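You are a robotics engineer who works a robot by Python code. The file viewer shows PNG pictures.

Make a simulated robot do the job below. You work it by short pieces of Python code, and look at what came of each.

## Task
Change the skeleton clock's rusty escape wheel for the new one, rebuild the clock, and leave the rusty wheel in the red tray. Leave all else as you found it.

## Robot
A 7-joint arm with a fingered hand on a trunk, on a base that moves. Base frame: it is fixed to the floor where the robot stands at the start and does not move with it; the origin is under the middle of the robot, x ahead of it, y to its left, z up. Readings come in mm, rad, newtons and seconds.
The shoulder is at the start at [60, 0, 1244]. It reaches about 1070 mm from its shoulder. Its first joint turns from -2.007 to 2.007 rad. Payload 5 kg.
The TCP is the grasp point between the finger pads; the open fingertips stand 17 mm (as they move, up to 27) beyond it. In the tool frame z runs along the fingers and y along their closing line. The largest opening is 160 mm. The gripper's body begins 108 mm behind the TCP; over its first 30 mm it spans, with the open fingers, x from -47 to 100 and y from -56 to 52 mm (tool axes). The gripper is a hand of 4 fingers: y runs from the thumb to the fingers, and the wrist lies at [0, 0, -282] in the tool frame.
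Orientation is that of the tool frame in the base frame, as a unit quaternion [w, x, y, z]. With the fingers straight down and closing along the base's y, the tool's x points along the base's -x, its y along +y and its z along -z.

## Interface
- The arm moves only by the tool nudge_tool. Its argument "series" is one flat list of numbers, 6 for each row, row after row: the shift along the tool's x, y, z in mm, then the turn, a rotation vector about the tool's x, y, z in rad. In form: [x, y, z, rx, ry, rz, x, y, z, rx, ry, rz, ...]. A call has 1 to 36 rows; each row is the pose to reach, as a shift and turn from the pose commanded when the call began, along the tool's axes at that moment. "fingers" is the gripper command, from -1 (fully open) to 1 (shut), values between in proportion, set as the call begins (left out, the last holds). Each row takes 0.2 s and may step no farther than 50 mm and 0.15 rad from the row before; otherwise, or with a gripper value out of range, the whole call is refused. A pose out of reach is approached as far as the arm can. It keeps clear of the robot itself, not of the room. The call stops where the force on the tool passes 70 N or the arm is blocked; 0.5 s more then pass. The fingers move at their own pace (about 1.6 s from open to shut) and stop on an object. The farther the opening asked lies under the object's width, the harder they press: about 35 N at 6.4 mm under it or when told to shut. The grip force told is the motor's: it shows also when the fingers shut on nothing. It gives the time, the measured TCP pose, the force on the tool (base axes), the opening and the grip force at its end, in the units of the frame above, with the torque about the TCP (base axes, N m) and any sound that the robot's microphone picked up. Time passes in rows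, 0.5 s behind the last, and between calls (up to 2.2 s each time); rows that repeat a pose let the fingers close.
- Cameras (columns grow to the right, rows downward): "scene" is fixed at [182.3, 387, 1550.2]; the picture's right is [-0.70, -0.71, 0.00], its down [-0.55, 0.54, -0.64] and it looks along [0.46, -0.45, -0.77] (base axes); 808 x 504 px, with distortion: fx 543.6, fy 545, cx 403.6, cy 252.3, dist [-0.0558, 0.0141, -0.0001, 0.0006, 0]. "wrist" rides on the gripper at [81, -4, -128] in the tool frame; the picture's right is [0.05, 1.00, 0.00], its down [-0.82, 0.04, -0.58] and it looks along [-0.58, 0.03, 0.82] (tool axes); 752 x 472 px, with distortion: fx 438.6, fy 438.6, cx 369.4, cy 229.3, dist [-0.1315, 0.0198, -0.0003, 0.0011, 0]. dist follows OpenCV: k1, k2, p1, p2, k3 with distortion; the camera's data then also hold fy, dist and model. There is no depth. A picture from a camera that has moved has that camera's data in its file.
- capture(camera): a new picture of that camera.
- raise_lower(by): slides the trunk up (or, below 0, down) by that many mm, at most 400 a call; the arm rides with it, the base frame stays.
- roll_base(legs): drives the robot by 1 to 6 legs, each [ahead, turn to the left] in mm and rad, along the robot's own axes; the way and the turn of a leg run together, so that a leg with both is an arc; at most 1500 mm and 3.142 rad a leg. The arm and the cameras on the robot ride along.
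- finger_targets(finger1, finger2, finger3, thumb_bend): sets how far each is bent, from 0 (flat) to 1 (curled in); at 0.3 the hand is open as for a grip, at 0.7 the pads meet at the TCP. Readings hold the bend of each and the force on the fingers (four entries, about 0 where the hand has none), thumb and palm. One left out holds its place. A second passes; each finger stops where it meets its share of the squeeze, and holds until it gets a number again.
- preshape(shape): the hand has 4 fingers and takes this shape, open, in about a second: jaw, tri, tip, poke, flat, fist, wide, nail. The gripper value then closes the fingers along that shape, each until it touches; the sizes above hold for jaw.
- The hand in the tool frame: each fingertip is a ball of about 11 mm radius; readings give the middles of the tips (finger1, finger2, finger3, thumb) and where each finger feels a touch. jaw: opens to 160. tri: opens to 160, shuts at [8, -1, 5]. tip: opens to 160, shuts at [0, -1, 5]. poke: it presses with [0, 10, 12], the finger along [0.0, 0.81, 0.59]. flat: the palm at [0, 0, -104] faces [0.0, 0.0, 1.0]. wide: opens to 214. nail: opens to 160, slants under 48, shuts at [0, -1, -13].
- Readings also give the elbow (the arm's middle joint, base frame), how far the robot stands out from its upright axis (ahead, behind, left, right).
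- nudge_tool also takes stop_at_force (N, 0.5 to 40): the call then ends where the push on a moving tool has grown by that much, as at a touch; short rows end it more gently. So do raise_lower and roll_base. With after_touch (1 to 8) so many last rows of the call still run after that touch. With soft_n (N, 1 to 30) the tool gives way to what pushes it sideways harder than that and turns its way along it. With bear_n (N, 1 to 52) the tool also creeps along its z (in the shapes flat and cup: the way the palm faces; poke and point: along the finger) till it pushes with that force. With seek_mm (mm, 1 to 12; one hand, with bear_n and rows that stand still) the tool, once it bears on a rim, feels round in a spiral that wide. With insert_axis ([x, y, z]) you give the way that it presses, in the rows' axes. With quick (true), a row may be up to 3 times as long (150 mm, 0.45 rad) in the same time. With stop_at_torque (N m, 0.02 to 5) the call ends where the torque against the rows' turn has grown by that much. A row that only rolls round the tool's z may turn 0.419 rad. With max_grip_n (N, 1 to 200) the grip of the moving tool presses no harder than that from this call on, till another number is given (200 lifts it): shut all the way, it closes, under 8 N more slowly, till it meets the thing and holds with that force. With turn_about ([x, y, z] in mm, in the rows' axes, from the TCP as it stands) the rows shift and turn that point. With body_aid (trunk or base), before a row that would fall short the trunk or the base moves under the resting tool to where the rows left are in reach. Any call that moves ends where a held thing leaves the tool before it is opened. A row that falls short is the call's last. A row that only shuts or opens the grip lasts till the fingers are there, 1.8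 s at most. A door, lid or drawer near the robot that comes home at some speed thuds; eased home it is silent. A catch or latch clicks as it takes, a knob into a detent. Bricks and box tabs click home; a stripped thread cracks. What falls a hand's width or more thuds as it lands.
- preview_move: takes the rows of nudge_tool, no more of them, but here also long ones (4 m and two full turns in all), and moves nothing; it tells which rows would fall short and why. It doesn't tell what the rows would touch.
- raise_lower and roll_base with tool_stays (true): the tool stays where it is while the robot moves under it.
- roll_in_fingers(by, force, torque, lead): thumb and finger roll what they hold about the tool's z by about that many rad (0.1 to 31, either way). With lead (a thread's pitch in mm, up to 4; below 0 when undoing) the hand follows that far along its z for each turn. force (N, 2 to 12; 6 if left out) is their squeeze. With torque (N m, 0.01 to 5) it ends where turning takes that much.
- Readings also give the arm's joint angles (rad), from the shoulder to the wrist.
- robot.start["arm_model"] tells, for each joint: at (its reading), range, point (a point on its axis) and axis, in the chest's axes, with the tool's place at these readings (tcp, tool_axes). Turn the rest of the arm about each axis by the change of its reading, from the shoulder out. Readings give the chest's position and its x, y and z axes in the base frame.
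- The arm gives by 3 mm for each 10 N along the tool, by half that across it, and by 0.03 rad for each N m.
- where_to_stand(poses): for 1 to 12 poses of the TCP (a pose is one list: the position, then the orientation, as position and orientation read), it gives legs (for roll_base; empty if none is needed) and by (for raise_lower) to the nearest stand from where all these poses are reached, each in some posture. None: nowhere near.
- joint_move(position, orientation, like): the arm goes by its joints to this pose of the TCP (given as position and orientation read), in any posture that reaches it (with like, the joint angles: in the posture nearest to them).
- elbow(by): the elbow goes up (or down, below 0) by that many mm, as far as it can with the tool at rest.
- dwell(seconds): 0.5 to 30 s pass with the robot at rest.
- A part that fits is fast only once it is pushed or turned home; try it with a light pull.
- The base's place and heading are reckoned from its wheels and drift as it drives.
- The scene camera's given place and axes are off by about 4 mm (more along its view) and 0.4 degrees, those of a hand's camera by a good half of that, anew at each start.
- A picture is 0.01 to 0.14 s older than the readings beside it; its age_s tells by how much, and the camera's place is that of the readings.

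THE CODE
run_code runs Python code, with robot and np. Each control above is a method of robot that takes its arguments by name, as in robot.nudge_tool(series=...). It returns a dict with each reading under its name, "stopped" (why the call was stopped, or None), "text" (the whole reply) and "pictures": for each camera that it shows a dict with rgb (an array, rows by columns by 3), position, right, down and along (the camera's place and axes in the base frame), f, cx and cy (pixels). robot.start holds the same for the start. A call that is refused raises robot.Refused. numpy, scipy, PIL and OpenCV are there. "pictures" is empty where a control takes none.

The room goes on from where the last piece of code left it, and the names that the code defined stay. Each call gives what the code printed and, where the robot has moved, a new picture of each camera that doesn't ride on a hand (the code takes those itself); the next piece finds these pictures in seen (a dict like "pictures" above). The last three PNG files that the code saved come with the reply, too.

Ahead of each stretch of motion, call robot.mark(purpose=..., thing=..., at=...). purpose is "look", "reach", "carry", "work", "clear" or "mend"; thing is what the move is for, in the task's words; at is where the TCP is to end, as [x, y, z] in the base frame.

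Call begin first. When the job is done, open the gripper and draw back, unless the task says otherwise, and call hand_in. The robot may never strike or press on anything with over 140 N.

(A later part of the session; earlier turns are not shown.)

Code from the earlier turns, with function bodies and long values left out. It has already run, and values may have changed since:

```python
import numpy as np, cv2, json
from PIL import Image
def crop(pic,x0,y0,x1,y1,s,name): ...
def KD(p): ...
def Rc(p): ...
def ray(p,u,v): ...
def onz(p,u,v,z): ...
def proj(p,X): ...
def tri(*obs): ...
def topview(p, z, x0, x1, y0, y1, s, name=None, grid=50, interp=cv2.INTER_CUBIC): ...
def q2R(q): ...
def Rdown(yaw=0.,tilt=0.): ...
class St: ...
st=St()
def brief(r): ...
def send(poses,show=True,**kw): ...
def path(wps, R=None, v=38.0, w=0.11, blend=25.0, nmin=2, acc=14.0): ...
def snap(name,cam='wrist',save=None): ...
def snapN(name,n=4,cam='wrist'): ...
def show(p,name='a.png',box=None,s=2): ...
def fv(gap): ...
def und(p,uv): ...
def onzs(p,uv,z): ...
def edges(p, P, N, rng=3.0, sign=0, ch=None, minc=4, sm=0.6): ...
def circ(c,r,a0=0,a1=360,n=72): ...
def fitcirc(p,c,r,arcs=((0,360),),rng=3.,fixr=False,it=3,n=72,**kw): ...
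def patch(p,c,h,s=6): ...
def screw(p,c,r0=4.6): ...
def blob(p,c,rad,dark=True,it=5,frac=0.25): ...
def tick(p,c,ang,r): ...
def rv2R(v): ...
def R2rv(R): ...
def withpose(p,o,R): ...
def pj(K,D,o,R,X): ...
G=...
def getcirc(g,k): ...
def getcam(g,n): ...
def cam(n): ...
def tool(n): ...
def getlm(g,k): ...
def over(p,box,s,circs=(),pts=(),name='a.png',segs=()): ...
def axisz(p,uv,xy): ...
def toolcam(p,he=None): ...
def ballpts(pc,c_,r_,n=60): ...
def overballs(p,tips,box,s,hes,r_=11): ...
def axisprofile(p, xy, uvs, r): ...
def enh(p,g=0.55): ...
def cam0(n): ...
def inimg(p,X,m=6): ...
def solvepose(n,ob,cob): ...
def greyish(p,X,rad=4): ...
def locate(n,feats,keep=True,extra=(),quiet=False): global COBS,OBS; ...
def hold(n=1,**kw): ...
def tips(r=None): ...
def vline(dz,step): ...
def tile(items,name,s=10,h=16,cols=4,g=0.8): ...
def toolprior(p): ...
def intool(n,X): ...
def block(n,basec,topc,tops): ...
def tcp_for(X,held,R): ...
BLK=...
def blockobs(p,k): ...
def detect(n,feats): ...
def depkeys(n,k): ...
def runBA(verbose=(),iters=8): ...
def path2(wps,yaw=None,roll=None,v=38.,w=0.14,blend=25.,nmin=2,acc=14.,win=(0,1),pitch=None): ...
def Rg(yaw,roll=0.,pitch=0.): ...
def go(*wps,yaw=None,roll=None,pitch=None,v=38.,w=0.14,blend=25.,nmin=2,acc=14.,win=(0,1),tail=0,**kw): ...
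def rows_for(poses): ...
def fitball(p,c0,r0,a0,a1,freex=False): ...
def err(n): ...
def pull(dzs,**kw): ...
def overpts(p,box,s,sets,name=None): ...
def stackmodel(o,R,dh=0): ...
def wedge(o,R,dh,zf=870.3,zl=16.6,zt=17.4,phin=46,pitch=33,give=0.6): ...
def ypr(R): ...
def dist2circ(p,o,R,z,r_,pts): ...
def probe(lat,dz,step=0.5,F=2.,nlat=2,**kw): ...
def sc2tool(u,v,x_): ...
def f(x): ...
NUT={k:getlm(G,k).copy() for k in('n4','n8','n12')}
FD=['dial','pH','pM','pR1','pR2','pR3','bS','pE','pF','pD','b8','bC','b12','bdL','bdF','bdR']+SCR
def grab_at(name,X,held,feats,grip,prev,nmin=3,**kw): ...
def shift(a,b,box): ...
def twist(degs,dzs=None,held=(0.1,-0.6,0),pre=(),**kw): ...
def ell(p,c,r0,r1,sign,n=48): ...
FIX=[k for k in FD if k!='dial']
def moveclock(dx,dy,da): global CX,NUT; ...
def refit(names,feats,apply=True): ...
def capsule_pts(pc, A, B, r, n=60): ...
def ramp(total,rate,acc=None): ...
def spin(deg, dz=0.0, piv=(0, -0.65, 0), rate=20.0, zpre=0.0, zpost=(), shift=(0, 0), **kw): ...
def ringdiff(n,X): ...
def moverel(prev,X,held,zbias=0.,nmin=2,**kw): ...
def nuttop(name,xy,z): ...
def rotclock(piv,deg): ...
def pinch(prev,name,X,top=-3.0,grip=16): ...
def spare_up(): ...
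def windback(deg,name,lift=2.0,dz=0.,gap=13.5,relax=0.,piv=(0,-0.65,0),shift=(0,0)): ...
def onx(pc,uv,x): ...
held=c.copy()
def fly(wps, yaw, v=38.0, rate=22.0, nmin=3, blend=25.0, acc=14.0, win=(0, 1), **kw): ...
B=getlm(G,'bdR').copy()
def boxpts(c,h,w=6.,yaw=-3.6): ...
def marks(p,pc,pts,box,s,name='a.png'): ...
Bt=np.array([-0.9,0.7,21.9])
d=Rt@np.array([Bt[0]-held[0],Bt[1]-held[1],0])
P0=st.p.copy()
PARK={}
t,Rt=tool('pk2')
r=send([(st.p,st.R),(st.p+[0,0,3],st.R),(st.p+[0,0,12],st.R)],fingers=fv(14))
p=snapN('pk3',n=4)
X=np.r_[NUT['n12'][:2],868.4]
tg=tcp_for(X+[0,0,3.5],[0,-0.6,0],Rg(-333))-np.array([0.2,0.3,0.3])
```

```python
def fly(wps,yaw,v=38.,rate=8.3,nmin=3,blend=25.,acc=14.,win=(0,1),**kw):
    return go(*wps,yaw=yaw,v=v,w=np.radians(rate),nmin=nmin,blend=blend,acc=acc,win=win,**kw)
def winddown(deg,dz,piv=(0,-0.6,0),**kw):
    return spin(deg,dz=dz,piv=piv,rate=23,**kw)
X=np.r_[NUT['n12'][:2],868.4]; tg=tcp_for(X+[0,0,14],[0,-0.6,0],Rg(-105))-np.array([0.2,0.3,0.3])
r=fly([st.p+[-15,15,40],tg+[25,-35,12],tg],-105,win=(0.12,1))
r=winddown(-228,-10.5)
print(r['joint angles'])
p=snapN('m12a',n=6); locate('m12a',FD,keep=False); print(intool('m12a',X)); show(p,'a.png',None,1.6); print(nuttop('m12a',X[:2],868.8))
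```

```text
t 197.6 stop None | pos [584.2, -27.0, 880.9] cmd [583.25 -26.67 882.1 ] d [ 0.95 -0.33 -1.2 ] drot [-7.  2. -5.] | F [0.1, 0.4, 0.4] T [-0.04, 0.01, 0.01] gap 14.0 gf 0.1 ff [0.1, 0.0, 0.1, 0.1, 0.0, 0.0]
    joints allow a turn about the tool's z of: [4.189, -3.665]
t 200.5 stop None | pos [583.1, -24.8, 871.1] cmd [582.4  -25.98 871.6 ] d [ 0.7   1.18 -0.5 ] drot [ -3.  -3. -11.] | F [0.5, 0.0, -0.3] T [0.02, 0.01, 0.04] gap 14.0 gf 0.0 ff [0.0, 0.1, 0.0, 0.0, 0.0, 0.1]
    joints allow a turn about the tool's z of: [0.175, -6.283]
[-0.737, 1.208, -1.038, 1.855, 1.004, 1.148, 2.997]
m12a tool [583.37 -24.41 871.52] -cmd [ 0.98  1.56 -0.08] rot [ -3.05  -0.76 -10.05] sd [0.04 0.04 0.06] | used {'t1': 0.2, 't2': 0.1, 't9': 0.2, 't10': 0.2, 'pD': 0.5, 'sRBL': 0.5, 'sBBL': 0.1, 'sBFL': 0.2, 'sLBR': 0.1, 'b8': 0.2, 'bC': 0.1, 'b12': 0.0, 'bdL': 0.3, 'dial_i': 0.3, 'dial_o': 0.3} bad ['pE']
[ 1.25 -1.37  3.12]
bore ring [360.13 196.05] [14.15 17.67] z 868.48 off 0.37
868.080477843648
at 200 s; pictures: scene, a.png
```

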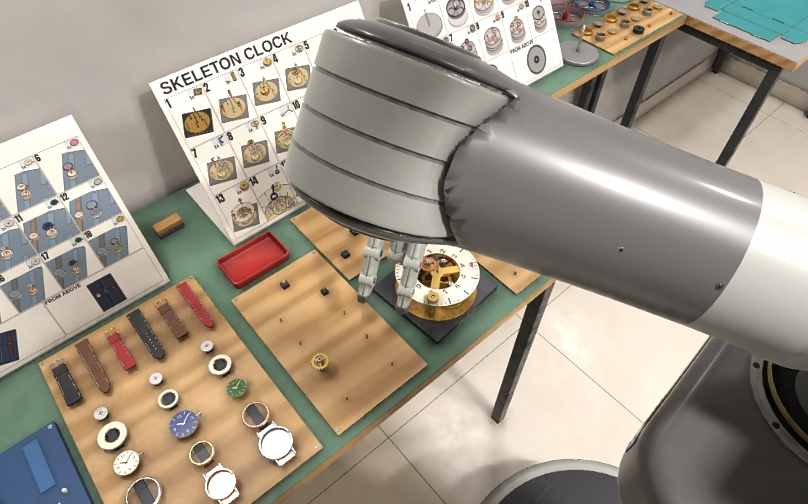

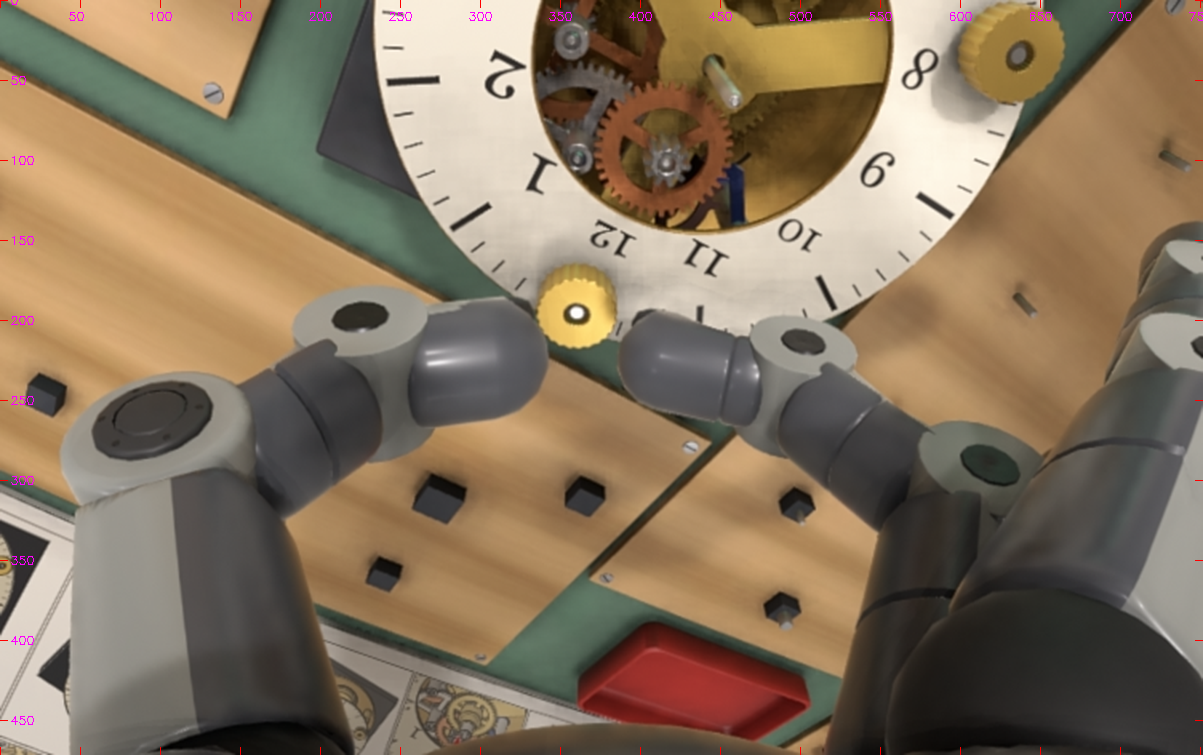

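```python
print(st.last['elbow'])
c=onz(cam('m12a'),360.13,196.05,868.75); print(c,NUT['n12']); NUT['n12'][:2]=0.5*(c[:2]+NUT['n12'][:2]); G['Ln12']=NUT['n12'][:2].copy()
X=np.r_[NUT['n12'][:2],868.4]
def pinch(prev,name,X,top=-3.0,grip=24,feats=None):
    t,Rt=tool(prev); d=tcp_for(X,[0,-0.6,top],Rt)-t; print('d',d); d[2]-=0.2*(d[2]<-0.3)
    P=st.p+d
    if d[2]<-1.5: send([(P+[0,0,max(0.6,-d[2]*0.35)],st.R),(P,st.R)] if d[2]<-4 else [(P,st.R)],show=False)
    r=send([(P,st.R)]*4,fingers=1,max_grip_n=grip)
    if r['grasp_force']<9 and r['finger_gap']>6:
        r=pull([0.9,1.6,1.7,1.7,1.7],fingers=1,max_grip_n=grip)
    print(r['fingertips']); return r
def spare(name,X,feats=None):
    r=robot.finger_targets(finger1=0.0,finger3=0.0); st.last=r; ft=r['fingertips']; print('spare',ft[0],ft[2],r['finger forces'],r['force'],r.get('touch'))
    snapN(name); locate(name,feats or FD,keep=False,quiet=True); h=intool(name,X); print('in tool',h,'err',err(name))
    return (ft[0][2]<-8 and ft[2][2]<-8),h
robot.mark(purpose='work',thing="the dial's nut at 12 o'clock",at=[float(X[0]),float(X[1]),865.4])
r=pinch('m12a','m12b',X)
ok,h=spare('m12b',X); print(ok)
show(st.pics['m12b'],'b.png',(280,140,460,280),6)
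```

```text
[357.1, 221.3, 1361.5]
[582.89 -26.61 868.75] [582.87 -26.21 867.79]
d [-0.76 -1.47 -6.12]
t 202.8 stop None | pos [583.4, -27.0, 864.9] cmd [581.64 -27.45 865.28] d [ 1.76  0.45 -0.38] drot [-6. -1. -5.] | F [-0.7, 1.0, 1.8] T [-0.01, -0.03, 0.02] gap 8.5 gf 24.0 ff [0.0, 20.7, 0.0, 0.1, 20.0, 0.1]
    mean force: [-0.25, 0.6, 0.93] / touch: [-, [-2.3, 9.0, -2.3], -, [-0.1, -8.0, -1.8]] / joints allow a turn about the tool's z of: [0.175, -6.283]
[[30.7, 101.2, 1.3], [-0.2, 16.7, -10.3], [-29.7, 100.7, 1.8], [0.5, -16.3, -13.0]]
spare [30.3, 124.4, -15.3] [-29.5, 125.8, -15.9] [0.0, 0.1, 0.1, 0.0, 0.1, 0.1] [-0.1, 0.3, 0.3] None
in tool [-1.2   0.92 -3.51] err [ 0.6  -0.34 -0.38]
True
at 204 s; pictures: scene, b.png
```

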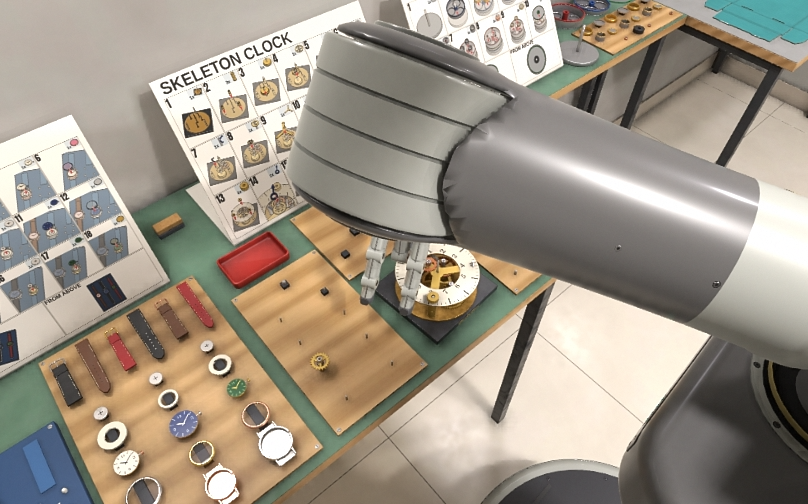

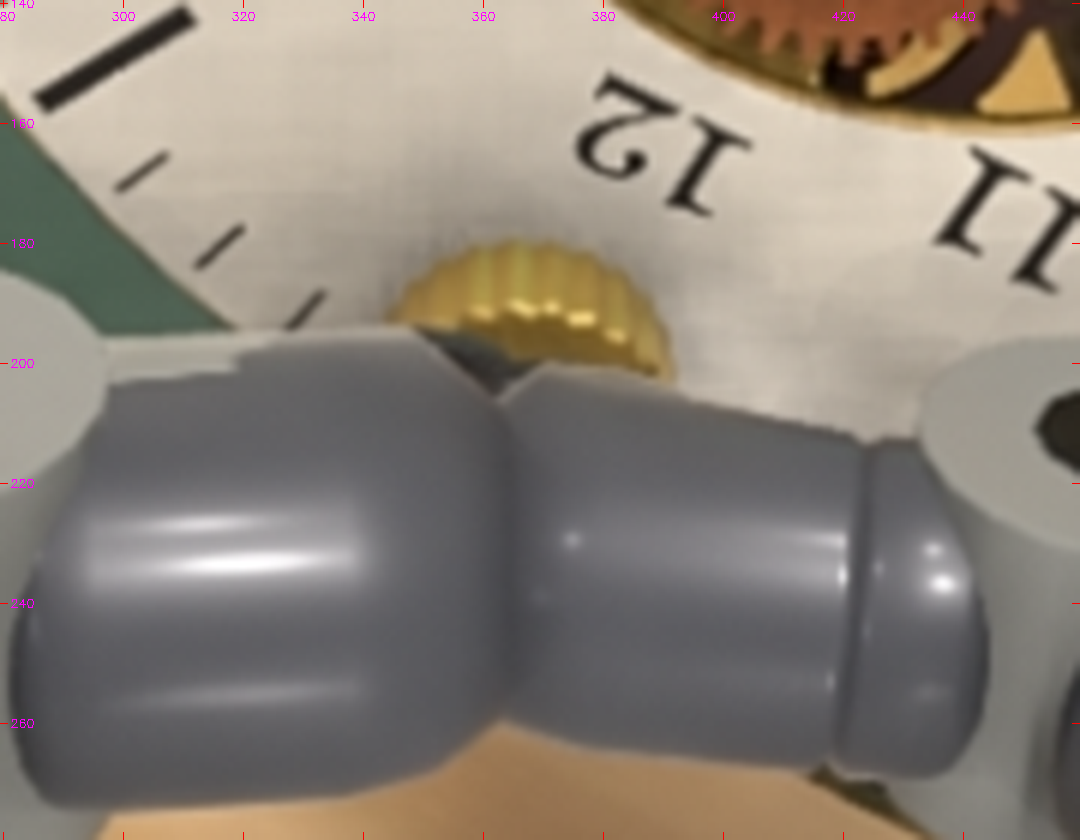

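```python
robot.mark(purpose='mend',thing="the dial's nut at 12 o'clock",at=[float(X[0]),float(X[1]),865.4])
t,Rt=tool('m12b'); sh=(X[:2]-(t+Rt@[0,-0.6,0])[:2]); print(sh)
r=send([(st.p+[0,0,4],st.R),(st.p+np.r_[sh*0.7,6.5],st.R)])
r=spin(138,dz=-2,piv=(0,-0.6,0),rate=23,fingers=fv(14))
p=snapN('m12c',n=6); locate('m12c',FD,keep=False); print(intool('m12c',X)); show(p,'a.png',None,1.6); print(nuttop('m12c',X[:2],868.8))
```

```text
[0.38 1.91]
t 205.0 stop None | pos [581.8, -26.6, 872.5] cmd [581.9  -26.11 871.78] d [-0.1  -0.49  0.72] drot [-6. -1. -5.] | F [0.1, -0.9, 0.2] T [-0.02, -0.02, 0.0] gap 124.5 gf 0.0 ff [0.1, 0.0, 0.0, 0.1, 0.0, 0.0]
    joints allow a turn about the tool's z of: [0.175, -6.283]
t 207.1 stop None | pos [582.6, -27.5, 868.6] cmd [582.02 -27.22 869.78] d [ 0.58 -0.28 -1.18] drot [-1.  4. -3.] | F [-0.1, -0.2, 0.3] T [0.0, 0.05, 0.03] gap 12.8 gf 0.1 ff [0.1, 0.0, 0.0, 0.0, 0.0, 0.0]
    joints allow a turn about the tool's z of: [2.618, -5.236]
m12c tool [582.43 -28.35 869.73] -cmd [ 0.41 -1.13 -0.05] rot [-1.97  5.61 -1.21] sd [0.05 0.06 0.09] | used {'t1': 0.3, 't5': 0.2, 't6': 0.1, 't7': 0.1, 't9': 0.2, 'pH': 0.6, 'sRBL': 0.7, 'sBFL': 0.3, 'sLFR': 0.1, 'dial_i': 0.4, 'dial_o': 0.3} bad ['t2', 't3', 'pM', 'pR3', 'pE', 'pD', 'sRFL']
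[-0.06 -2.    1.32]
bore ring [359.41 202.42] [14.91 17.5 ] z 868.91 off 0.08
868.5098999134201
at 207 s; pictures: scene, a.png
```

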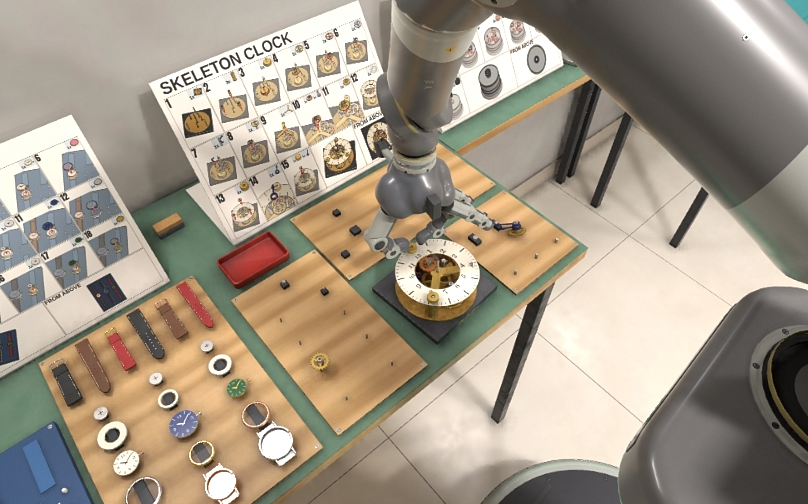

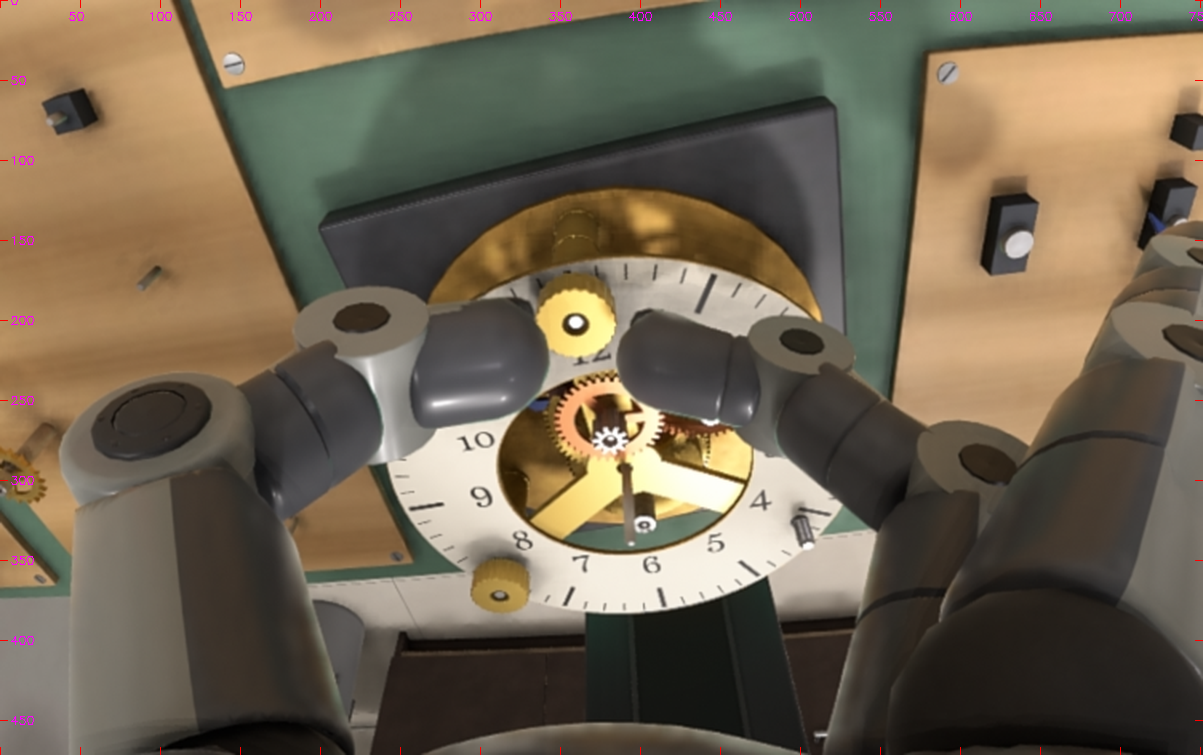

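```python
PITCH=0.72
def seen_nut(name,k,ztop,feats):
    # lateral place of the nut in the tool frame from its bore ring, at the expected height
    locate(name,feats,keep=False,quiet=True); X=np.r_[NUT[k][:2],ztop]; h=intool(name,X)
    try:
        a=ell(st.pics[name],proj(cam(name),X+[0,0,.4]),6.0,10.5,1); a=ell(st.pics[name],a[0],6.0,10.3,1); zz=axisz(cam(name),a[0],X[:2]); zs=zz[0]-0.4; off=zz[1]
    except Exception as e: zs,off=np.nan,np.nan
    print('  ',name,'in tool',h,'top seen %.2f (exp %.2f) off %.2f'%(zs,ztop,off),'err',err(name)); return h,zs
def bite(prev,name,k,ztop,feats,grip=14,top=-3.0):
    X=np.r_[NUT[k][:2],ztop]; t,Rt=tool(prev); d=tcp_for(X,[0,-0.6,top],Rt)-t
    if abs(d[2])<0.35: d[2]=0
    elif d[2]<0: d[2]-=0.25
    else: d[2]+=0.4
    d[:2]*=0.8; P=st.p+d
    if d[2]<-1.2: send([(P+[0,0,max(0.6,-d[2]*0.35)],st.R),(P,st.R)] if d[2]<-4 else [(P,st.R)],show=False)
    r=send([(P,st.R)]*3,fingers=1,max_grip_n=grip,show=False)
    if r['grasp_force']<8 and r['finger_gap']>6:
        print('   pads on edge',r['grasp_force'],r['finger_gap']); r=pull([0.9,1.5,1.6,1.6],fingers=1,max_grip_n=grip,show=False)
    print('   bite d',d,'t',r['t'],'gap',r['finger_gap'],'gf',r['grasp_force'],'F',r.get('mean force',r['force']),'touch',r.get('touch'),r['stopped'])
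    snapN(name); h,zs=seen_nut(name,k,ztop,feats); return r,h
def turn(r,h,deg,name,k,ztop,feats,fz=0.,zpost=(),rate=19,**kw):
    F=np.array(r.get('mean force',r['force']),float)
    r=spin(deg,dz=PITCH*deg/360,piv=(h[0],h[1],0),rate=rate,zpre=(F[2]-fz)*0.33,zpost=zpost,shift=F[:2]*0.12,**kw)
    snapN(name,n=4); h,zs=seen_nut(name,k,ztop+PITCH*deg/360,feats); return r,h,zs
def back(h,deg,name,k,ztop,feats,prev):
    t,Rt=tool(prev); F=np.array(st.last['force'],float); X=np.r_[NUT[k][:2],ztop]
    d=tcp_for(X,[0,-0.6,-3.0],Rt)-t
    r=windback(deg,name,lift=2.2,dz=0,relax=d[2]+F[2]*0.3-0.3,shift=d[:2]*0.8+F[:2]*0.12,piv=(0,-0.6,0)); seen_nut(name,k,ztop,feats); return r
robot.mark(purpose='work',thing="the dial's nut at 12 o'clock",at=[float(X[0]),float(X[1]),865.4])
zt=868.4
r,h=bite('m12c','b1','n12',zt,FD)
if r['grasp_force']>8:
    r,h,zs=turn(r,h,210,'t1','n12',zt,FD,rate=17,stop_at_torque=0.2); zt+=PITCH*210/360; print(r.get('heard'))
Image.fromarray(np.hstack([show(st.pics[n],None,(317,160,407,240),7) for n in ('b1','t1')])).save('b.png')
```

```text
bite d [ 0.22  1.09 -4.58] t 209.2 gap 9.0 gf 13.6 F [0.86, 0.53, 1.24] touch [None, [-0.5, 9.2, -2.5], None, [1.0, -8.7, -1.2]] None
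   b1 in tool [-0.18 -0.5  -2.81] top seen 868.65 (exp 868.40) off 0.11 err [ 0.68 -0.81  0.39]
t 212.5 stop None | pos [582.5, -24.6, 866.9] cmd [581.99 -25.12 866.03] d [0.51 0.52 0.87] drot [-4. -1.  3.] | F [0.8, -1.5, -0.5] T [-0.04, -0.01, -0.01] gap 7.7 gf 14.5 ff [0.0, 11.3, 0.1, 0.1, 12.7, 0.0]
    touch: [-, [-1.4, 9.2, -1.5], -, [0.7, -9.7, -1.2]] / joints allow a turn about the tool's z of: [6.283, -1.571]
   t1 in tool [-0.06 -0.2  -2.64] top seen 868.89 (exp 868.82) off 0.19 err [ 0.78 -1.14  0.15]
None
at 212 s; pictures: scene, b.png
```

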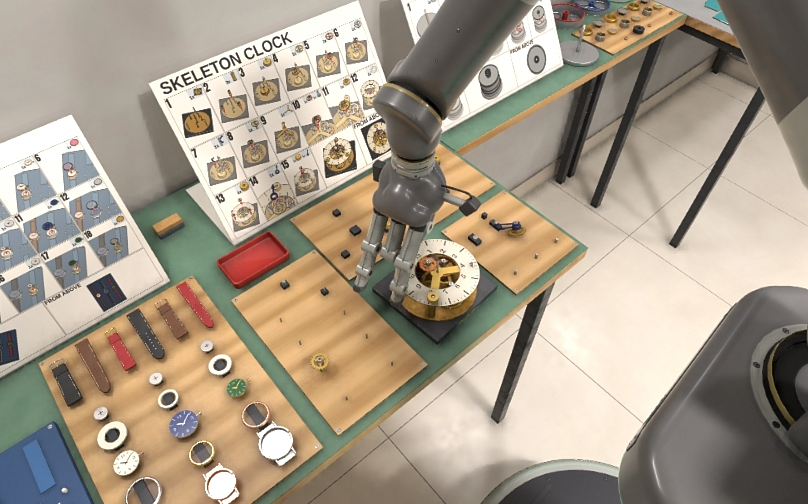

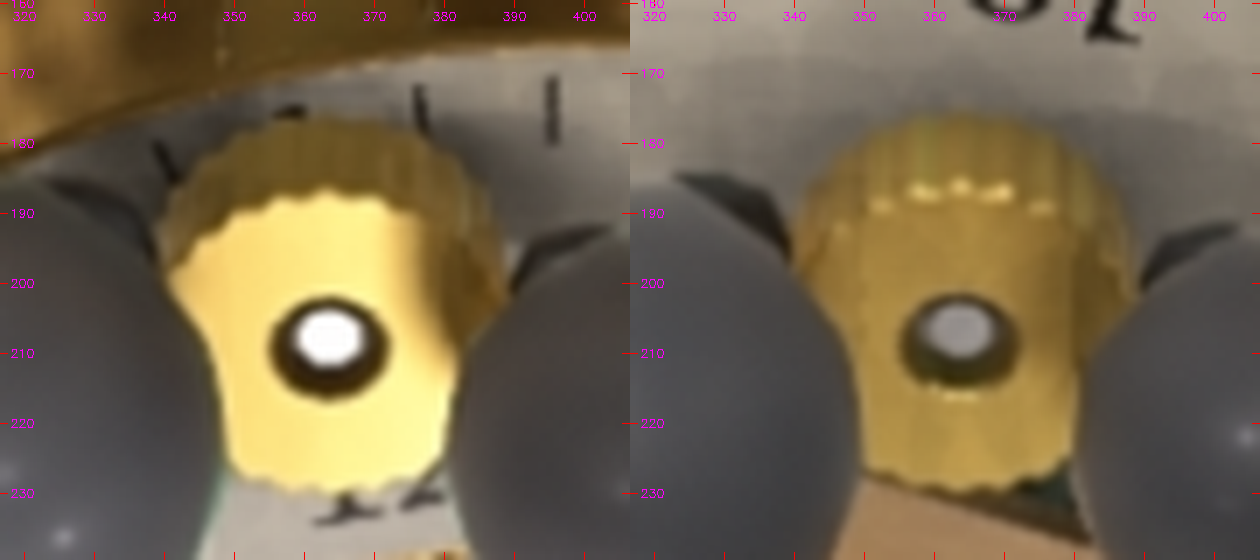

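```python
def cycles(n,k,deg,feats,last_pull=False):
    global zt,r,h,prevn
    for i in range(n):
        r=back(h,-deg,'w',k,zt,feats,prevn)
        if r['stopped']: return False
        r,h=bite('w','b',k,zt,feats)
        if r['stopped'] or r['grasp_force']<8 or r['finger_gap']<4: return False
        r,h,zs=turn(r,h,deg,'t',k,zt,feats,zpost=(0.7,1.4) if (last_pull and i==n-1) else ()); zt+=PITCH*deg/360; prevn='t'
        if r['stopped'] or r['grasp_force']<6 or np.abs(r['force']).max()>7: return False
    return True
prevn='t1'
print(cycles(3,'n12',210,FD))
Image.fromarray(np.hstack([show(st.pics[n],None,(317,160,407,240),5) for n in ('w','b','t')])).save('b.png')
```

```text
t 215.9 stop None | pos [582.3, -26.4, 865.1] cmd [582.05 -26.13 865.22] d [ 0.25 -0.27 -0.12] drot [-6.  3. -5.] | F [-0.5, 0.0, -0.4] T [-0.02, 0.01, -0.05] gap 13.5 gf 0.1 ff [0.1, 0.0, 0.0, 0.0, 0.0, 0.0]
    joints allow a turn about the tool's z of: [2.618, -5.236]
w err [ 0.64 -0.7   0.34]
   w in tool [ 0.06 -0.44 -3.26] top seen 869.04 (exp 868.82) off 0.01 err [ 0.65 -0.7   0.34]
   bite d [ 0.01 -0.13  0.  ] t 217.4 gap 7.3 gf 11.9 F [0.12, -1.05, 0.34] touch [None, [-1.1, 8.5, -2.5], None, [1.4, -8.9, -1.7]] None
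   b in tool [-0.1  -0.85 -3.26] top seen 869.07 (exp 868.82) off 0.16 err [ 0.68 -1.01  0.34]
t 220.4 stop None | pos [582.8, -25.0, 866.1] cmd [581.88 -24.74 865.75] d [ 0.92 -0.26  0.35] drot [0. 0. 1.] | F [0.9, -3.9, 3.3] T [-0.05, -0.04, 0.0] gap 6.3 gf 14.6 ff [0.0, 11.9, 0.0, 0.0, 15.5, 0.1]
    touch: [-, [0.7, 6.8, -1.8], -, [0.1, -9.1, -0.9]] / joints allow a turn about the tool's z of: [6.283, -1.571]
   t in tool [-0.06 -0.84 -2.98] top seen 869.27 (exp 869.24) off 0.16 err [ 0.72 -0.88  0.5 ]
t 223.8 stop None | pos [582.4, -27.1, 867.9] cmd [582.09 -26.54 866.43] d [ 0.31 -0.56  1.47] drot [ 2. -0. -9.] | F [-0.2, 0.0, 0.0] T [0.0, 0.04, 0.0] gap 13.7 gf 0.0 ff [0.0, 0.0, 0.0, 0.1, 0.0, 0.0]
    joints allow a turn about the tool's z of: [2.618, -5.236]
w err [ 0.43 -0.34  1.08]
   w in tool [ 0.23 -0.55 -1.73] top seen 869.30 (exp 869.24) off 0.63 err [ 0.43 -0.34  1.08]
   bite d [ 0.17 -0.08 -1.52] t 225.8 gap 9.2 gf 14.1 F [-0.18, -0.73, 1.19] touch [None, [1.2, 7.3, -2.7], None, [-0.5, -8.9, -2.8]] None
   b in tool [ 0.23 -0.61 -3.76] top seen 869.49 (exp 869.24) off 0.05 err [ 0.25 -0.32  0.58]
t 228.8 stop None | pos [582.2, -24.4, 865.6] cmd [582.67 -25.54 865.72] d [-0.47  1.14 -0.12] drot [-2.  2.  3.] | F [0.9, 1.6, 0.0] T [-0.01, 0.01, -0.02] gap 8.6 gf 14.0 ff [0.0, 11.8, 0.0, 0.1, 11.3, 0.0]
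    touch: [-, [1.0, 7.5, -3.4], -, [-0.7, -9.8, -1.4]] / joints allow a turn about the tool's z of: [6.283, -1.571]
   t in tool [ 0.31 -0.81 -3.68] top seen 869.67 (exp 869.66) off 0.17 err [ 0.3  -0.03  0.26]
t 232.1 stop None | pos [583.7, -26.7, 866.6] cmd [582.58 -26.73 866.1 ] d [1.12 0.03 0.5 ] drot [ -4.   3. -11.] | F [-0.4, -0.1, -0.1] T [-0.04, 0.03, -0.06] gap 13.1 gf 0.0 ff [0.0, 0.1, 0.0, 0.0, 0.0, 0.1]
    joints allow a turn about the tool's z of: [2.618, -5.236]
w err [0.58 0.51 0.3 ]
   w in tool [-0.22  0.27 -3.26] top seen 869.86 (exp 869.66) off 0.20 err [0.58 0.51 0.3 ]
   bite d [-0.36 -0.62  0.  ] t 233.6 gap 8.9 gf 14.3 F [0.27, 0.12, 1.26] touch [None, [-1.0, 7.8, -2.6], None, [0.7, -10.2, -2.9]] None
   b in tool [ 0.03 -0.91 -3.16] top seen 869.88 (exp 869.66) off 0.13 err [0.37 0.07 0.41]
t 236.6 stop None | pos [581.5, -24.4, 867.6] cmd [582.32 -25.58 866.94] d [-0.82  1.18  0.66] drot [-4. -3. -1.] | F [2.3, -0.1, -1.6] T [0.04, 0.01, -0.01] gap 7.8 gf 14.2 ff [0.0, 11.7, 0.0, 0.1, 12.4, 0.0]
    touch: [-, [-1.4, 8.1, -2.0], -, [1.8, -10.4, -0.7]] / joints allow a turn about the tool's z of: [6.283, -1.571]
   t in tool [ 0.08 -0.55 -2.78] top seen 870.14 (exp 870.08) off 0.08 err [ 0.52 -0.29  0.36]
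True
at 237 s; pictures: scene, b.png
```

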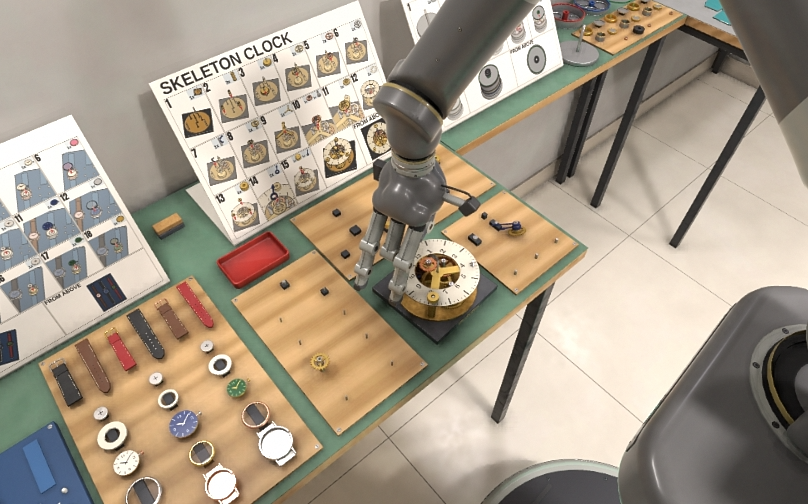

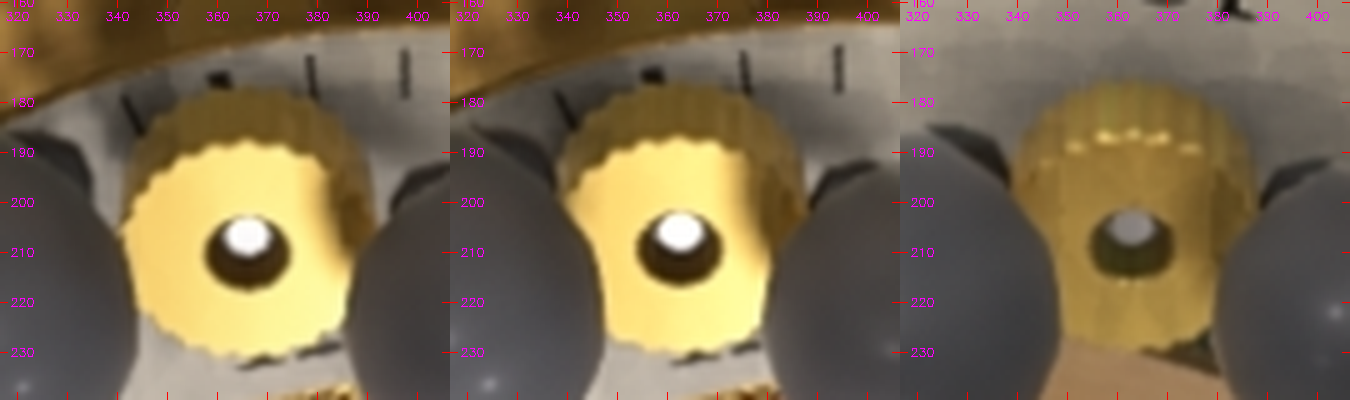

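```python
PITCH=0.70; zt=868.45+PITCH*840/360
print(cycles(3,'n12',210,FD,last_pull=True))
Image.fromarray(np.hstack([show(st.pics[n],None,(317,160,407,240),5) for n in ('w','b','t')])).save('b.png')
```

```text
t 239.8 stop None | pos [580.9, -27.1, 866.2] cmd [582.52 -26.73 865.94] d [-1.62 -0.37  0.26] drot [ 0.  2. -9.] | F [0.1, -1.3, 0.6] T [-0.02, 0.04, -0.01] gap 12.9 gf 0.0 ff [0.0, 0.1, 0.0, 0.1, 0.0, 0.0]
    joints allow a turn about the tool's z of: [2.618, -5.236]
w err [0.05 0.05 0.2 ]
   w in tool [ 0.22 -0.35 -3.94] top seen 870.42 (exp 870.08) off 0.22 err [0.05 0.05 0.2 ]
   bite d [ 0.12 -0.24  1.34] t 240.9 gap 7.9 gf 14.2 F [-0.38, -0.58, 0.46] touch [None, [-0.5, 8.5, -1.7], None, [1.7, -9.2, -2.8]] None
   b in tool [ 0.6  -0.88 -3.23] top seen 870.45 (exp 870.08) off 0.16 err [-0.58 -0.13 -0.43]
t 243.9 stop None | pos [584.9, -24.8, 868.8] cmd [583.75 -25.34 867.84] d [1.15 0.54 0.96] drot [-4. -3. -1.] | F [0.5, 2.9, 0.5] T [0.03, 0.0, 0.02] gap 6.5 gf 14.2 ff [0.1, 13.1, 0.1, 0.0, 10.9, 0.1]
    touch: [-, [0.5, 7.4, -2.4], -, [0.4, -8.7, -1.0]] / joints allow a turn about the tool's z of: [6.283, -1.571]
   t in tool [ 0.67 -0.77 -2.65] top seen 870.67 (exp 870.49) off 0.13 err [-0.41 -0.17 -0.  ]
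t 247.4 stop None | pos [582.7, -25.6, 867.7] cmd [583.32 -26.42 867.34] d [-0.62  0.82  0.36] drot [ 3.  4. -7.] | F [-0.8, -1.0, -0.5] T [-0.01, -0.04, -0.02] gap 14.0 gf 0.1 ff [0.0, 0.0, 0.0, 0.0, 0.0, 0.0]
    joints allow a turn about the tool's z of: [2.618, -5.236]
w err [-0.52  0.23  0.19]
   w in tool [ 0.12  0.19 -2.96] top seen 871.02 (exp 870.49) off 0.06 err [-0.52  0.23  0.19]
   bite d [-0.08 -0.63  0.  ] t 248.9 gap 9.0 gf 14.2 F [0.11, -0.08, 1.14] touch [None, [1.3, 9.2, -1.8], None, [-1.9, -9.4, -1.9]] None
   b in tool [-0.45 -0.44 -2.83] top seen 870.93 (exp 870.49) off 0.13 err [-0.05  0.11  0.31]
t 251.9 stop None | pos [581.8, -25.8, 869.6] cmd [582.38 -26.22 868.13] d [-0.58  0.42  1.47] drot [-6. -1.  3.] | F [0.3, 2.0, 0.2] T [-0.01, -0.01, 0.0] gap 7.8 gf 14.2 ff [0.0, 13.3, 0.0, 0.0, 11.7, 0.2]
    touch: [-, [1.0, 8.4, -2.1], -, [-2.2, -9.0, -0.4]] / joints allow a turn about the tool's z of: [6.283, -1.571]
   t in tool [-0.03 -1.94 -2.51] top seen nan (exp 870.90) off nan err [-0.04  1.66  0.25]
t 255.2 stop None | pos [583.6, -29.0, 867.2] cmd [582.72 -28.17 867.41] d [ 0.88 -0.83 -0.21] drot [-5.  7. -9.] | F [-0.2, 0.1, -0.2] T [0.01, -0.02, -0.01] gap 14.7 gf 0.1 ff [0.0, 0.1, 0.0, 0.0, 0.1, 0.0]
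    joints allow a turn about the tool's z of: [2.618, -5.236]
w err [ 0.4   0.04 -0.08]
   w in tool [-0.71 -1.57 -3.58] top seen 871.36 (exp 870.90) off 0.05 err [ 0.4   0.04 -0.08]
   bite d [-0.34  0.9   0.98] t 256.2 gap 8.5 gf 13.9 F [0.87, 0.17, -0.08] touch [None, [-1.1, 7.9, -2.5], None, [1.1, -10.1, -0.7]] None
   b in tool [-0.22 -1.4  -2.82] top seen 871.37 (exp 870.90) off 0.09 err [ 0.32 -0.57 -0.3 ]
t 259.5 stop None | pos [582.4, -24.3, 870.1] cmd [582.08 -24.54 870.17] d [ 0.32  0.24 -0.07] drot [-8.  1. -3.] | F [2.7, -1.7, -0.8] T [0.01, 0.02, -0.01] gap 7.4 gf 14.0 ff [0.1, 11.0, 0.1, 0.1, 13.5, 0.0]
    touch: [-, [-1.0, 6.5, -1.7], -, [1.2, -10.8, -1.4]] / joints allow a turn about the tool's z of: [6.283, -1.571]
   t in tool [-0.44 -1.59 -1.62] top seen 871.79 (exp 871.31) off 0.07 err [-0.03 -0.46 -0.5 ]
True
at 259 s; pictures: scene, b.png
```

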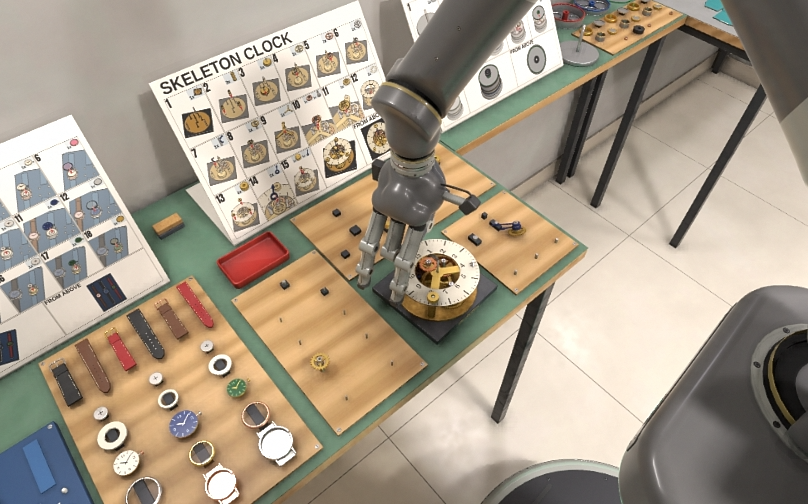

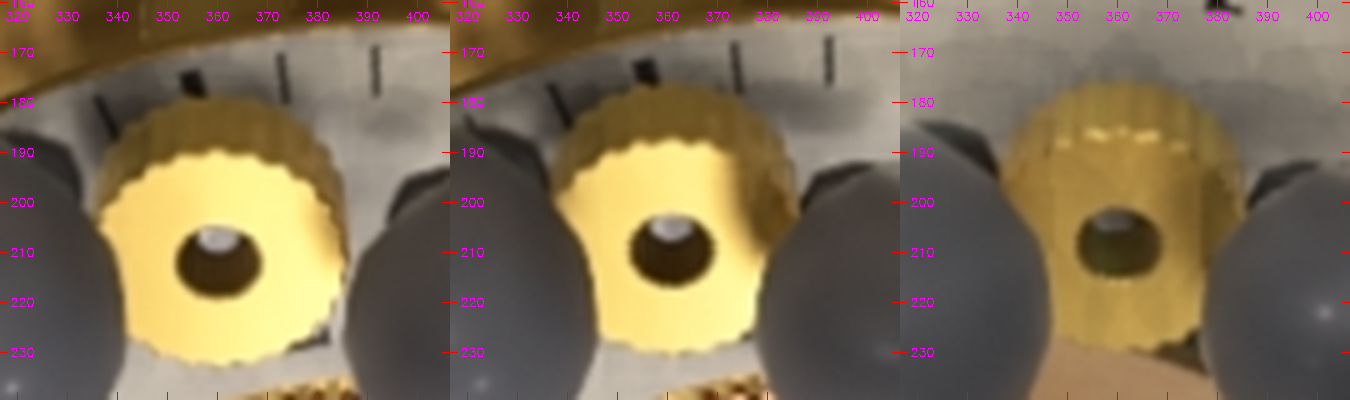

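```python
PITCH=0.8; zt=871.75
r=pull([0.8,1.5,1.5]); snapN('t'); h,zs=seen_nut('t','n12',zt,FD)
show(st.pics['t'],'b.png',(317,160,407,240),7);
```

```text
t 260.2 stop None | pos [581.9, -25.3, 871.4] cmd [582.08 -24.54 871.67] d [-0.18 -0.76 -0.27] drot [-8.  1. -5.] | F [0.8, -1.0, -1.4] T [-0.02, 0.0, -0.02] gap 7.2 gf 14.0 ff [0.0, 11.4, 0.1, 0.0, 12.7, 0.1]
    touch: [-, [-0.8, 6.8, -1.6], -, [1.0, -9.9, -0.9]] / joints allow a turn about the tool's z of: [6.283, -1.571]
   t in tool [-0.7  -1.79 -0.75] top seen 872.62 (exp 871.75) off 0.22 err [-0.33 -0.33 -0.68]
at 260 s; pictures: scene, b.png
```

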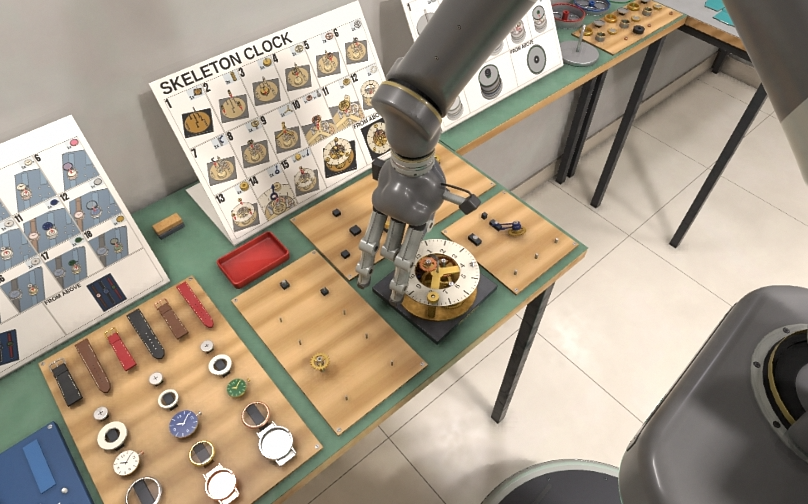

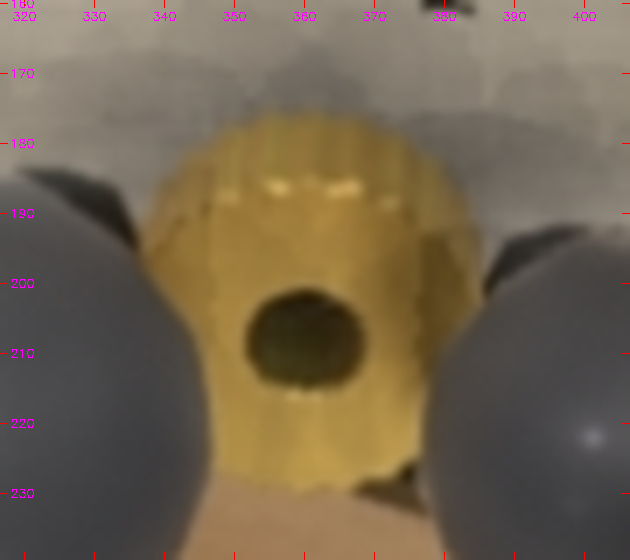

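```python
def held_nut(name,top=-2.1,guess=(361,207.5)):
    p=st.pics[name]; a=ell(p,guess,6.0,10.5,1); a=ell(p,a[0],6.0,10.3,1); c=onz(toolcam(p),*a[0],top-0.4); c[2]=top; print('ring',a,'held',c); return c
NH=10.45
robot.mark(purpose='carry',thing="the dial's nut at 12 o'clock",at=[745.8,-172.6,821])
r=pull([0.8,2,4,6.5,9,10.5],max_grip_n=10)
p=snapN('t'); held=held_nut('t',-1.9)
if r['grasp_force']>5 and r['finger_gap']>4:
    B=getlm(G,'bdL').copy(); B[2]=812.2
    tg=tcp_for(B+[0,0,NH+12],held,Rg(-5,2.5))
    r=go(st.p+[8,-8,9],tg+[-35,30,28],tg,yaw=-5,roll=2.5,v=32,acc=9)
    p=snapN('pk4',n=6); locate('pk4',FIX,keep=False); held=held_nut('pk4',-1.9); print(intool('pk4',B))
    marks(p,cam('pk4'),boxpts(B,7),(280,120,460,260),6)
```

```text
t 261.6 stop None | pos [581.2, -24.1, 883.0] cmd [582.08 -24.54 882.17] d [-0.88  0.44  0.83] drot [-8. -1. -3.] | F [-0.1, 0.4, 0.1] T [-0.01, 0.02, 0.0] gap 8.0 gf 9.8 ff [0.1, 9.6, 0.0, 0.0, 9.7, 0.1]
    touch: [-, [-1.4, 8.3, -2.1], -, [1.5, -9.8, -1.4]] / joints allow a turn about the tool's z of: [6.283, -1.571]
ring (array([360.52, 208.69]), array([14.44, 17.92])) held [-0.69 -1.44 -1.9 ]
t 264.3 stop None | pos [743.8, -171.6, 831.9] cmd [ 745.28 -171.01  832.81] d [-1.48 -0.59 -0.91] drot [-5.  8. -3.] | F [0.4, -0.1, 0.0] T [-0.04, 0.01, 0.01] gap 8.0 gf 9.7 ff [0.0, 9.7, 0.1, 0.0, 9.6, 0.1]
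    touch: [-, [-1.1, 7.7, -2.4], -, [0.7, -10.1, -0.9]] / joints allow a turn about the tool's z of: [5.585, -1.222]
pk4 tool [ 744.27 -171.66  832.42] -cmd [-1.01 -0.65 -0.39] rot [-5.12  6.86 -1.49] sd [0.6 0.6 0.6] | used {} bad []
ring (array([360.84, 208.69]), array([13.96, 17.46])) held [-0.69 -1.33 -1.9 ]
[-1.77 -1.55 20.17]
at 264 s; pictures: scene, a.png
```

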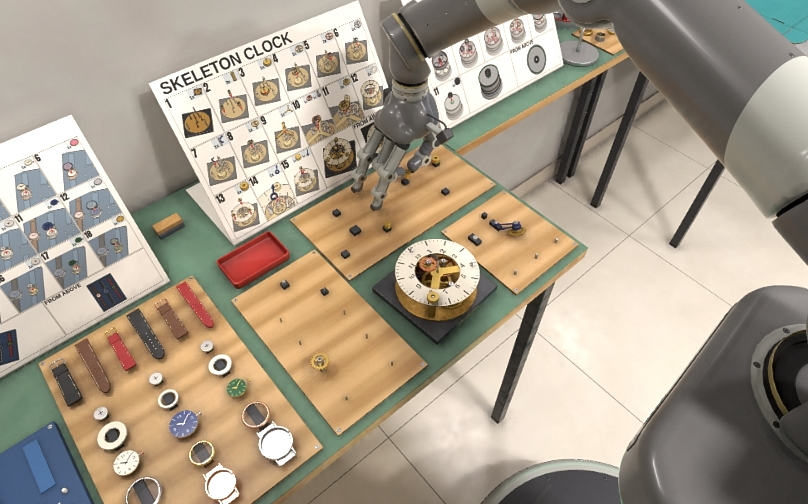

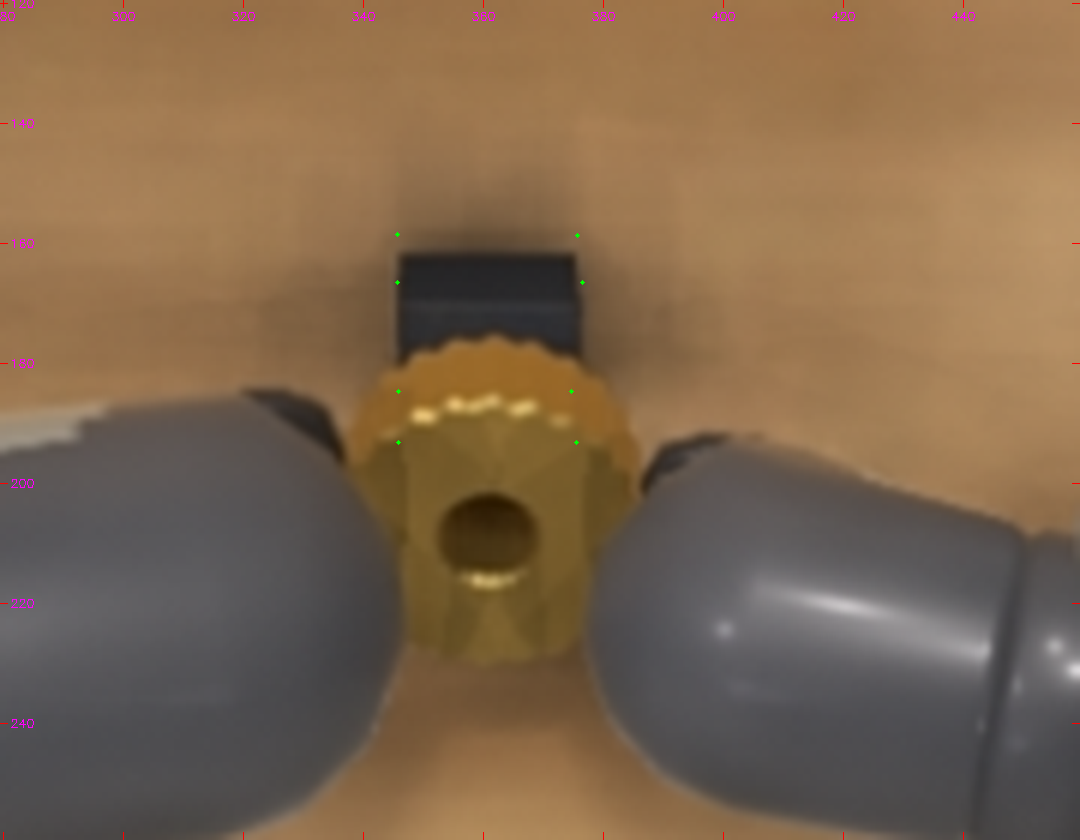

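```python
t,Rt=tool('pk4'); Bw=t+Rt@np.array([-3.1,-1.6,20.17]); Nw=t+Rt@(held+[0,0,NH]); d=Bw-Nw; print(d); d[0]-=1.1
P0=st.p.copy(); dl=d*[1,1,0]
r=send([(P0+dl*0.7+[0,0,-4],st.R),(P0+dl+[0,0,-8],st.R),(P0+dl+[0,0,-11],st.R),(P0+dl+[0,0,d[2]-0.9],st.R)])
p=snapN('pk5',n=6); show(p,'b.png',(280,140,460,280),6); print(r['fingertips'])
```

```text
[  2.34  -0.03 -11.64]
t 265.2 stop None | pos [743.8, -171.6, 821.1] cmd [ 746.52 -171.04  820.28] d [-2.72 -0.56  0.82] drot [-4.  2. -3.] | F [0.2, -0.6, 1.5] T [-0.01, 0.0, 0.0] gap 8.2 gf 10.2 ff [0.0, 10.1, 0.0, 0.0, 10.2, 0.0]
    touch: [-, [-1.1, 7.5, -1.8], -, [0.8, -9.8, -1.1]] / joints allow a turn about the tool's z of: [5.585, -1.222]
[[30.1, 94.1, 4.5], [-0.7, 14.9, -11.1], [-29.7, 93.4, 4.8], [-0.1, -17.2, -12.8]]
at 265 s; pictures: scene, b.png
```

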